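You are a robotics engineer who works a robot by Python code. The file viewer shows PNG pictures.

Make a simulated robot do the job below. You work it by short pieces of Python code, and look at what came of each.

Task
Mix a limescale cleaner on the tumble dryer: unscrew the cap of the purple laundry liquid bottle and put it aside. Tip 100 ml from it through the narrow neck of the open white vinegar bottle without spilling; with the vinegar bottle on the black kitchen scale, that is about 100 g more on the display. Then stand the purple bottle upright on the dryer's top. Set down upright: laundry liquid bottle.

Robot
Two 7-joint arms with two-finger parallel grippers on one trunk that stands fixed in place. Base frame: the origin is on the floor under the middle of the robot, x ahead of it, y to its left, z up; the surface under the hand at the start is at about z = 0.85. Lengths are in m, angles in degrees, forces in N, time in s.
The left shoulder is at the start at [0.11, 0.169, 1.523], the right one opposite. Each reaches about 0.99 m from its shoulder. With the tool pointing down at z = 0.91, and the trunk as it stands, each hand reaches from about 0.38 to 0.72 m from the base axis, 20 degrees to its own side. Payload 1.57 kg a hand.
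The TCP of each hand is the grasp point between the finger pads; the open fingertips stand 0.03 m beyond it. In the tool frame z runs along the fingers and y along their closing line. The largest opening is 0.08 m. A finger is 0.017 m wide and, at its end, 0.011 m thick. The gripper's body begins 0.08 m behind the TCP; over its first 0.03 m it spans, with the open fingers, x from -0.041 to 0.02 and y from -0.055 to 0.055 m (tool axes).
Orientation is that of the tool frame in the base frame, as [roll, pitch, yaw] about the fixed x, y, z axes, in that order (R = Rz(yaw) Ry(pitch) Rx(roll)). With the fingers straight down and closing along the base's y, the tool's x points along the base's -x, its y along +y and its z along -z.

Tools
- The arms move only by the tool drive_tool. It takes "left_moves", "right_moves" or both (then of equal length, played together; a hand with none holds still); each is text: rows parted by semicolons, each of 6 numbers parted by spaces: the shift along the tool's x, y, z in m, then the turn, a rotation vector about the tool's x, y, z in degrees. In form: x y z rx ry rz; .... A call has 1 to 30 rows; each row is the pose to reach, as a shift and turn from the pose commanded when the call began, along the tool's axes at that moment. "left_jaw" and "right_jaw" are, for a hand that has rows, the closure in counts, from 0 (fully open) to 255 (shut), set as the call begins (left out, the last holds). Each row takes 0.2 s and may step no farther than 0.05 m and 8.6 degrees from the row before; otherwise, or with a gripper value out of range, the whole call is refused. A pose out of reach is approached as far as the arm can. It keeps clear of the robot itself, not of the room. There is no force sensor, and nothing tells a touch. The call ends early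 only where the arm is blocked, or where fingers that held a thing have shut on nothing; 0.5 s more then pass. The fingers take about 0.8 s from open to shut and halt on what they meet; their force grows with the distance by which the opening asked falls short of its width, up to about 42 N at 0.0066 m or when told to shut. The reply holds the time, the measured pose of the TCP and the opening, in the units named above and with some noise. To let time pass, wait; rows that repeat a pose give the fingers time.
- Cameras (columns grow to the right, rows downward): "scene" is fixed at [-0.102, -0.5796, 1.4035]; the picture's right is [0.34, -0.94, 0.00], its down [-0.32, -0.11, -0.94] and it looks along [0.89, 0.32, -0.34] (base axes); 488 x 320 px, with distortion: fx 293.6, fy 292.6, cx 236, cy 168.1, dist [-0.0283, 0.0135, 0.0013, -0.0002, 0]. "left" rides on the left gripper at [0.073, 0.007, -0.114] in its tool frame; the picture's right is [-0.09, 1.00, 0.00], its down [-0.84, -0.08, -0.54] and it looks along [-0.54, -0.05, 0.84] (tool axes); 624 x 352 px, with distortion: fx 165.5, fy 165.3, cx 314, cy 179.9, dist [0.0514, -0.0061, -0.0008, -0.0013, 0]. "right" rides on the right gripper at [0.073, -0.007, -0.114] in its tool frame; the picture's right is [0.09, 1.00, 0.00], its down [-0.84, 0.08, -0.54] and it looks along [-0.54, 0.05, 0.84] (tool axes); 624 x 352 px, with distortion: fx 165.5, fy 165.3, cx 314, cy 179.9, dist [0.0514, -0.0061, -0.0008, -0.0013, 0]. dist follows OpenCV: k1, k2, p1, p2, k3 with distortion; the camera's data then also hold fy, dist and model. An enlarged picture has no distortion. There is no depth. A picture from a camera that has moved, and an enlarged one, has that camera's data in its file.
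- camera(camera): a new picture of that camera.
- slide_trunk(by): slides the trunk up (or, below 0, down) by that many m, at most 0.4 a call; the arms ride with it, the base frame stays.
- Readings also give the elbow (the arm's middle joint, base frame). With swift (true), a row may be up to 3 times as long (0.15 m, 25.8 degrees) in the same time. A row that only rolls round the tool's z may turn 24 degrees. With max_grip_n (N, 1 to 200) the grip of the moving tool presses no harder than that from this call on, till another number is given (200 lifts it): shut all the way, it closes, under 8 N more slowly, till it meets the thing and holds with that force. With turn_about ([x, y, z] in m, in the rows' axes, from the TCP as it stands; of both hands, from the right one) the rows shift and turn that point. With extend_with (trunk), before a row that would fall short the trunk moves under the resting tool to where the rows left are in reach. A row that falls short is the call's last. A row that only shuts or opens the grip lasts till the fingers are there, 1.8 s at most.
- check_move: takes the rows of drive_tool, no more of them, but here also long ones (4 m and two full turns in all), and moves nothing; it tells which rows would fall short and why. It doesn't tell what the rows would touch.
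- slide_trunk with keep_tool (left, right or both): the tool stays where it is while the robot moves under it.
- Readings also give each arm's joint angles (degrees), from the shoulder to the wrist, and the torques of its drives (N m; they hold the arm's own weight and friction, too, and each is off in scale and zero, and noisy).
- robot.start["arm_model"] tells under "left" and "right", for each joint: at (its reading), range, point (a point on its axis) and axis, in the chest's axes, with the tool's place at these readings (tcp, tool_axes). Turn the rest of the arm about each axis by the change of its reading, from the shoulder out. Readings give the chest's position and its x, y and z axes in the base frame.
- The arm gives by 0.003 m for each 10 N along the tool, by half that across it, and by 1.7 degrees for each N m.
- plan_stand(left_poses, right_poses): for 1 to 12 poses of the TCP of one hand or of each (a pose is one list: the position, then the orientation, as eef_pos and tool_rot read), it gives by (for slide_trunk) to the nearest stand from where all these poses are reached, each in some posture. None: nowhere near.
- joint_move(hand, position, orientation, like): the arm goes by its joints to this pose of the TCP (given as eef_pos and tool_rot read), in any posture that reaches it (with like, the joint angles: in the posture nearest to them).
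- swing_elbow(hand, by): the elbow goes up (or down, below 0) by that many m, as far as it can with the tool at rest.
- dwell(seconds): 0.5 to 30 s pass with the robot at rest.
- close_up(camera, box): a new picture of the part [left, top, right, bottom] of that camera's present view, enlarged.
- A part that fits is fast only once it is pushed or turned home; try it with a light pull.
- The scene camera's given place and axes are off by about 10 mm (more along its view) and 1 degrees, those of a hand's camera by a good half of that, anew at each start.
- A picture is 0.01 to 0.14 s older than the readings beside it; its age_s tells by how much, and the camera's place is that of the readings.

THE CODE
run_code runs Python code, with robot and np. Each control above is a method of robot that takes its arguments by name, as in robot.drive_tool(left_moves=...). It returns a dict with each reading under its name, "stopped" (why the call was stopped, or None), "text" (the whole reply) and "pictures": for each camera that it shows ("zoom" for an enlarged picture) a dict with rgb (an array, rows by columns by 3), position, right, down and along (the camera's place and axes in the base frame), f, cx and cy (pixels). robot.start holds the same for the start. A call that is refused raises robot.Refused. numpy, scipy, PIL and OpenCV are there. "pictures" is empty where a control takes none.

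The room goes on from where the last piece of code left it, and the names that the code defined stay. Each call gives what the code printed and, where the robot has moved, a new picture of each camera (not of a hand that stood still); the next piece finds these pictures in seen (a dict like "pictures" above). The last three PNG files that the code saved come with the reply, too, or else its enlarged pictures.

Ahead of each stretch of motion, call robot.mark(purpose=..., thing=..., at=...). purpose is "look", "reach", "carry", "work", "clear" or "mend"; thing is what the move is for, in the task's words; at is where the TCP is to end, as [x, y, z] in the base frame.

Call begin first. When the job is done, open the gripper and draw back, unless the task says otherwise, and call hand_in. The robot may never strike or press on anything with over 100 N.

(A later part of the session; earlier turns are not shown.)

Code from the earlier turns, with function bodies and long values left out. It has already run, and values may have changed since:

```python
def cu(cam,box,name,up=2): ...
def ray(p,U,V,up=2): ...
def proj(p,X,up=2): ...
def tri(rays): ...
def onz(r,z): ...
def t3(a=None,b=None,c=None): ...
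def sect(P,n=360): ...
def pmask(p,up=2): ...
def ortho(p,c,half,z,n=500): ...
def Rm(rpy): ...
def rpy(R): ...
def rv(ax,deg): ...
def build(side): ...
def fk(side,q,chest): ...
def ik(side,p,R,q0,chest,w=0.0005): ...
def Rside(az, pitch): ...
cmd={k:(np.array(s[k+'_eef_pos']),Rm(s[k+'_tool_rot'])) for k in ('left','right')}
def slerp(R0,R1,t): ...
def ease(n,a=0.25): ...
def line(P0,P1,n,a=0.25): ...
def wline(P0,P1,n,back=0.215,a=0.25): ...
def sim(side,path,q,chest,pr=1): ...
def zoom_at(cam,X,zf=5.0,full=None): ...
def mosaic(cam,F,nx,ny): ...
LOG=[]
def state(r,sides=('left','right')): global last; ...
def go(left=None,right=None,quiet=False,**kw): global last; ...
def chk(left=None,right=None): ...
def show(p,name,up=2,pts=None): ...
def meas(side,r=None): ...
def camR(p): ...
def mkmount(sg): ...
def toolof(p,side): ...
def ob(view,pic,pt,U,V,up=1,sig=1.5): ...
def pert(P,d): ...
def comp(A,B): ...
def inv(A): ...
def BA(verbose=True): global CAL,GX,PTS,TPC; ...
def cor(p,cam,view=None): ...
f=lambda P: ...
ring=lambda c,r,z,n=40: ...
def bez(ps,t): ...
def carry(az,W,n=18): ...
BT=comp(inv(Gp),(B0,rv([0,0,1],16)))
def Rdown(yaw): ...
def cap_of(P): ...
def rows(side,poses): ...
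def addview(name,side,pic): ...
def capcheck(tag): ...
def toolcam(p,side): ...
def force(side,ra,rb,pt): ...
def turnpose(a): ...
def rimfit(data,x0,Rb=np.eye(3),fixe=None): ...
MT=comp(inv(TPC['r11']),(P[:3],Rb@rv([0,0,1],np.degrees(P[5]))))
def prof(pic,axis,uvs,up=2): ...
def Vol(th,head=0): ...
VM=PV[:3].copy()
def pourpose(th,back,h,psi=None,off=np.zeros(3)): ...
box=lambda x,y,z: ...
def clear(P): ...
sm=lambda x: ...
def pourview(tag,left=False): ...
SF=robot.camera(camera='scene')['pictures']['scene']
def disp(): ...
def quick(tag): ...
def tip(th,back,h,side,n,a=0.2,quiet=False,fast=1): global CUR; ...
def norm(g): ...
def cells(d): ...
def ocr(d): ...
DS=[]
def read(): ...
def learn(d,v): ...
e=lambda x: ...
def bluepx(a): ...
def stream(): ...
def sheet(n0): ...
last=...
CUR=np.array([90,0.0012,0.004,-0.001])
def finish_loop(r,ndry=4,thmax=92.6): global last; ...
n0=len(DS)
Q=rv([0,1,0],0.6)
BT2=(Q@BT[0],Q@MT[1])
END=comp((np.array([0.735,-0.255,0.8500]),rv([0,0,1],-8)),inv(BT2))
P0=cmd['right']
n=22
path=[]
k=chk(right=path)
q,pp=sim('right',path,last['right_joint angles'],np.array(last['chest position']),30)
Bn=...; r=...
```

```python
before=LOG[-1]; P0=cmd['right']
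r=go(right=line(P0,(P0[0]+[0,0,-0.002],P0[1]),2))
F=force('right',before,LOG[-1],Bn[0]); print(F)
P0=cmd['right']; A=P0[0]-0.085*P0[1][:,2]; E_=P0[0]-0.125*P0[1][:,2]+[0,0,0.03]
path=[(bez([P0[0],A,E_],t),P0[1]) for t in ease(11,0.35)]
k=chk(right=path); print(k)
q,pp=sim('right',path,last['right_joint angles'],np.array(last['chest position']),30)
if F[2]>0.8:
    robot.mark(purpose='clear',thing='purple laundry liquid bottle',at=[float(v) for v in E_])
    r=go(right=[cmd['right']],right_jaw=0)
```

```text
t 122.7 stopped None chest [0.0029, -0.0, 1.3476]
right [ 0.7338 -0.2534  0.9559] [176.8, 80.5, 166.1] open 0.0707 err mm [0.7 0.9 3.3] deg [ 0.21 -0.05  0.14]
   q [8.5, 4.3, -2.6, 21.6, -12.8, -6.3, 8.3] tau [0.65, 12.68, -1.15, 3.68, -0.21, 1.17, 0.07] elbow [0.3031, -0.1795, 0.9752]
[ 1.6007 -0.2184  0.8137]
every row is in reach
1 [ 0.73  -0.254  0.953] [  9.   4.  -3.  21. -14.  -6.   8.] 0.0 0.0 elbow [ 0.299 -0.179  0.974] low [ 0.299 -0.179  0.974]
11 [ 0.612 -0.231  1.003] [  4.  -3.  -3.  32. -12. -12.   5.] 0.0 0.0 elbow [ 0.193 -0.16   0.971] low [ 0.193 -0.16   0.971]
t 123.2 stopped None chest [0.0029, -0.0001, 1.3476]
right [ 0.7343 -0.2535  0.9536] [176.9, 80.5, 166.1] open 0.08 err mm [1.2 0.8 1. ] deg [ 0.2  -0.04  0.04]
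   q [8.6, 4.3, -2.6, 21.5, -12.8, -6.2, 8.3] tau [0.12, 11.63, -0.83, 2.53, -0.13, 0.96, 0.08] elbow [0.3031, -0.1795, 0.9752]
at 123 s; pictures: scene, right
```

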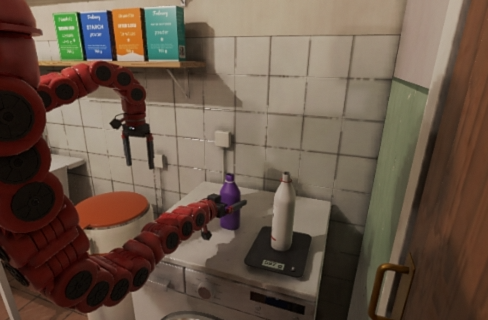

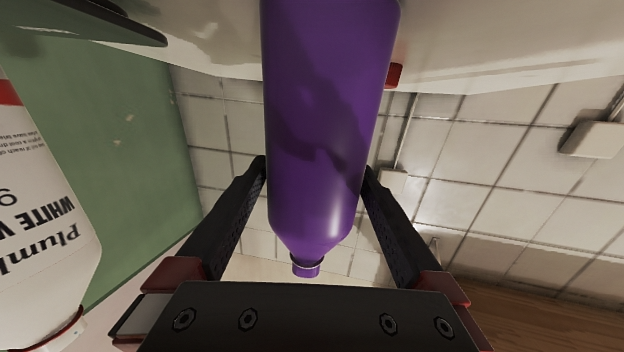

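```python
r=go(right=path)
print(read())
p=robot.close_up(camera='scene',box=[135,155,335,286])['pictures']['zoom']; show(cor(p,'scene'),'a',3,pts=np.vstack([VM,PTS['red']]))
p=robot.close_up(camera='left',box=[0,30,300,270])['pictures']['zoom']; show(p,'b',2)
p=zoom_at('scene',VM+[-0.02,0.02,-0.2],4,SF); show(p,'c',2)
```

```text
t 125.9 stopped None chest [0.0036, 0.0001, 1.3473]
right [ 0.6121 -0.2303  1.0049] [176.9, 80.4, 166.2] open 0.08 err mm [0.1 0.9 1.7] deg [0.22 0.05 0.14]
   q [3.5, -3.7, -2.2, 32.2, -11.6, -12.4, 6.7] tau [-0.45, 7.78, -0.13, 2.45, -0.26, 1.06, 0.01] elbow [0.1912, -0.1607, 0.9702]
(597, [(1.0, 0.71), (0.98, 0.68), (1.0, 0.49)])
at 126 s; pictures: scene, right, a.png, b.png, c.png
```

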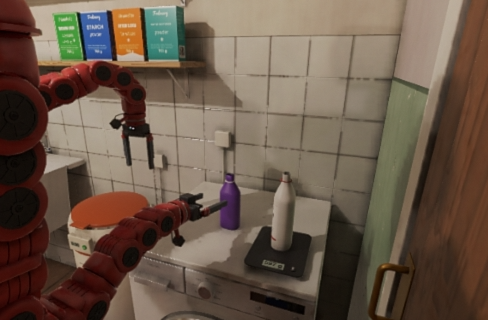

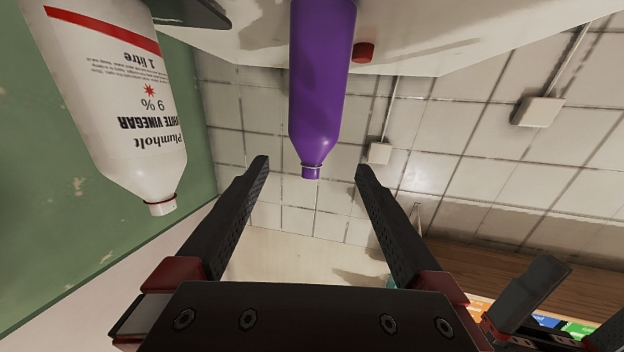

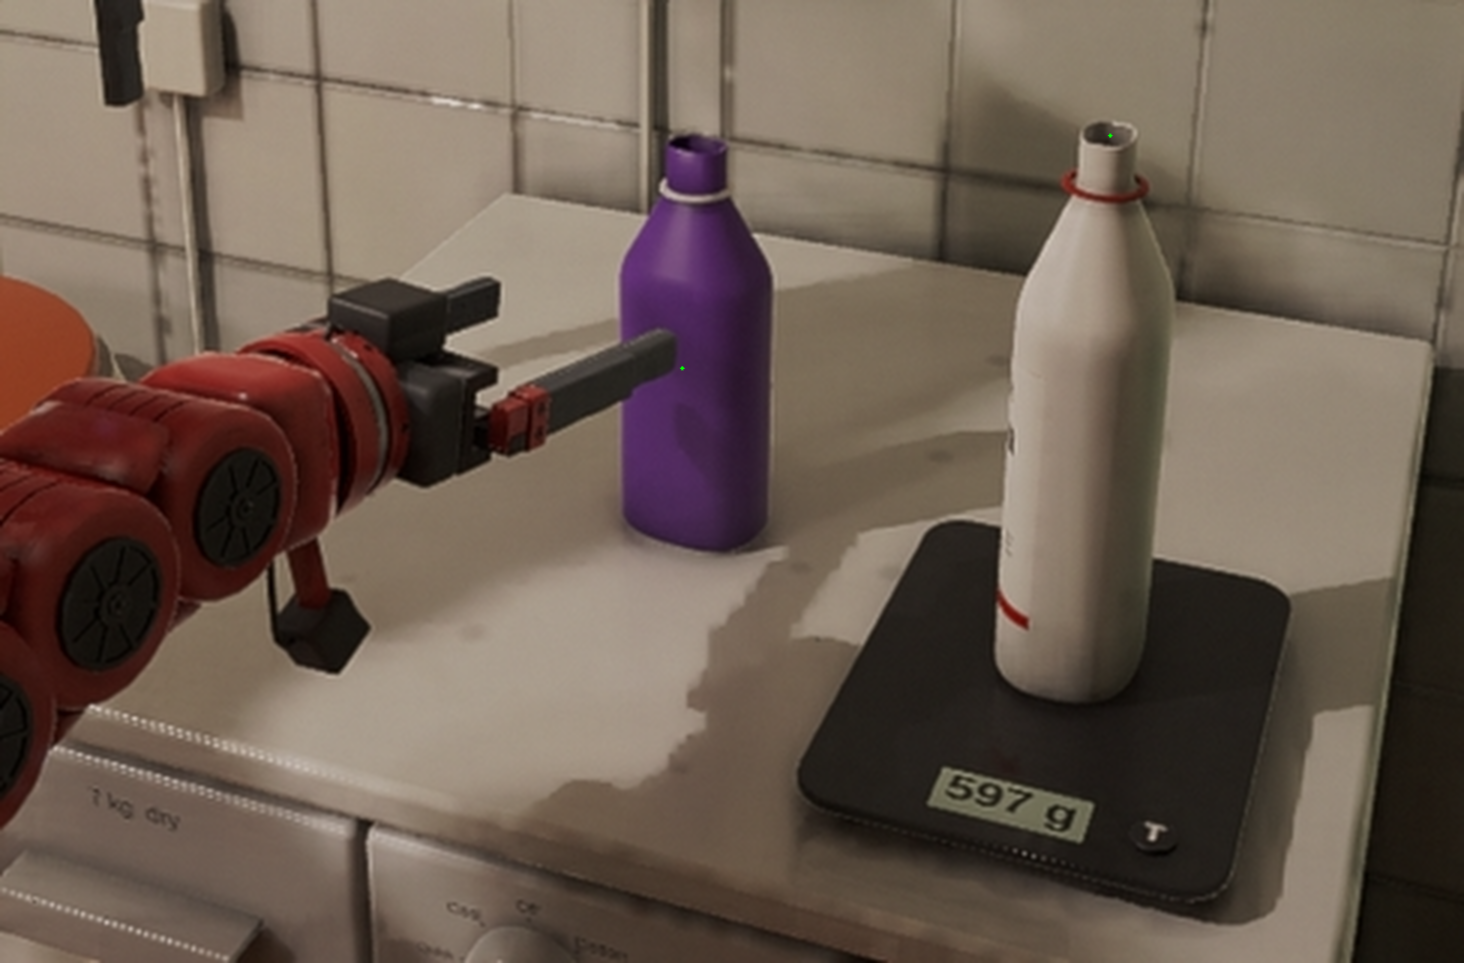

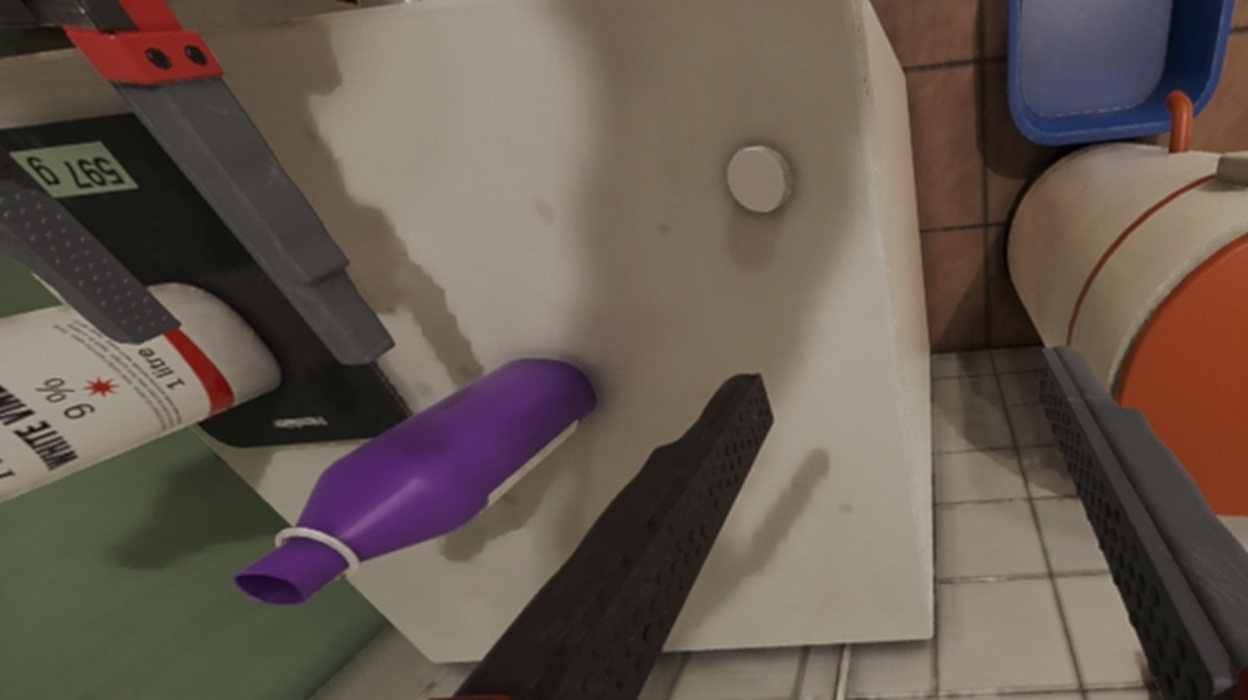

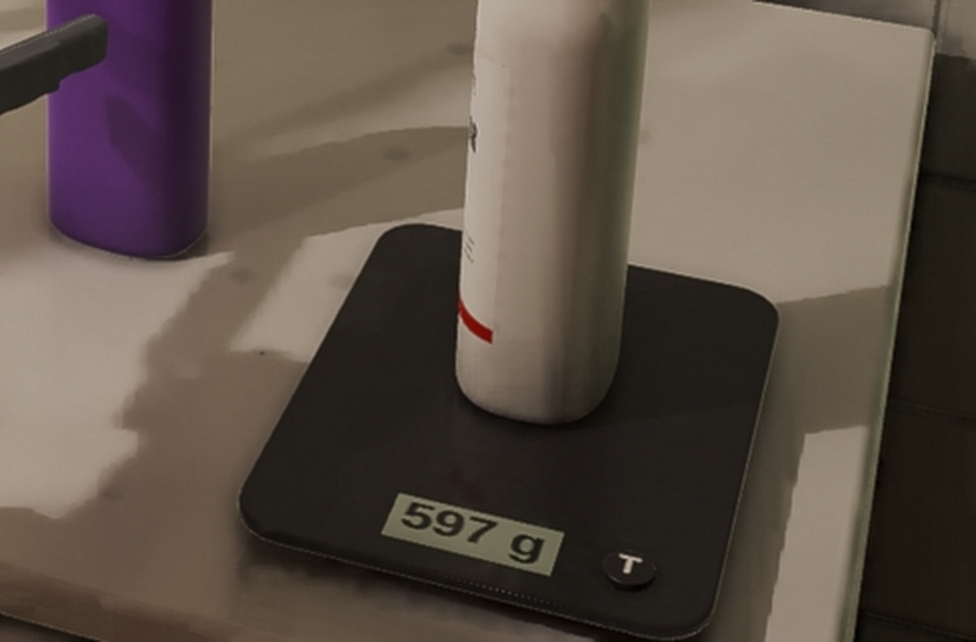

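Request:
hand_in()

```text
Handed in.
```

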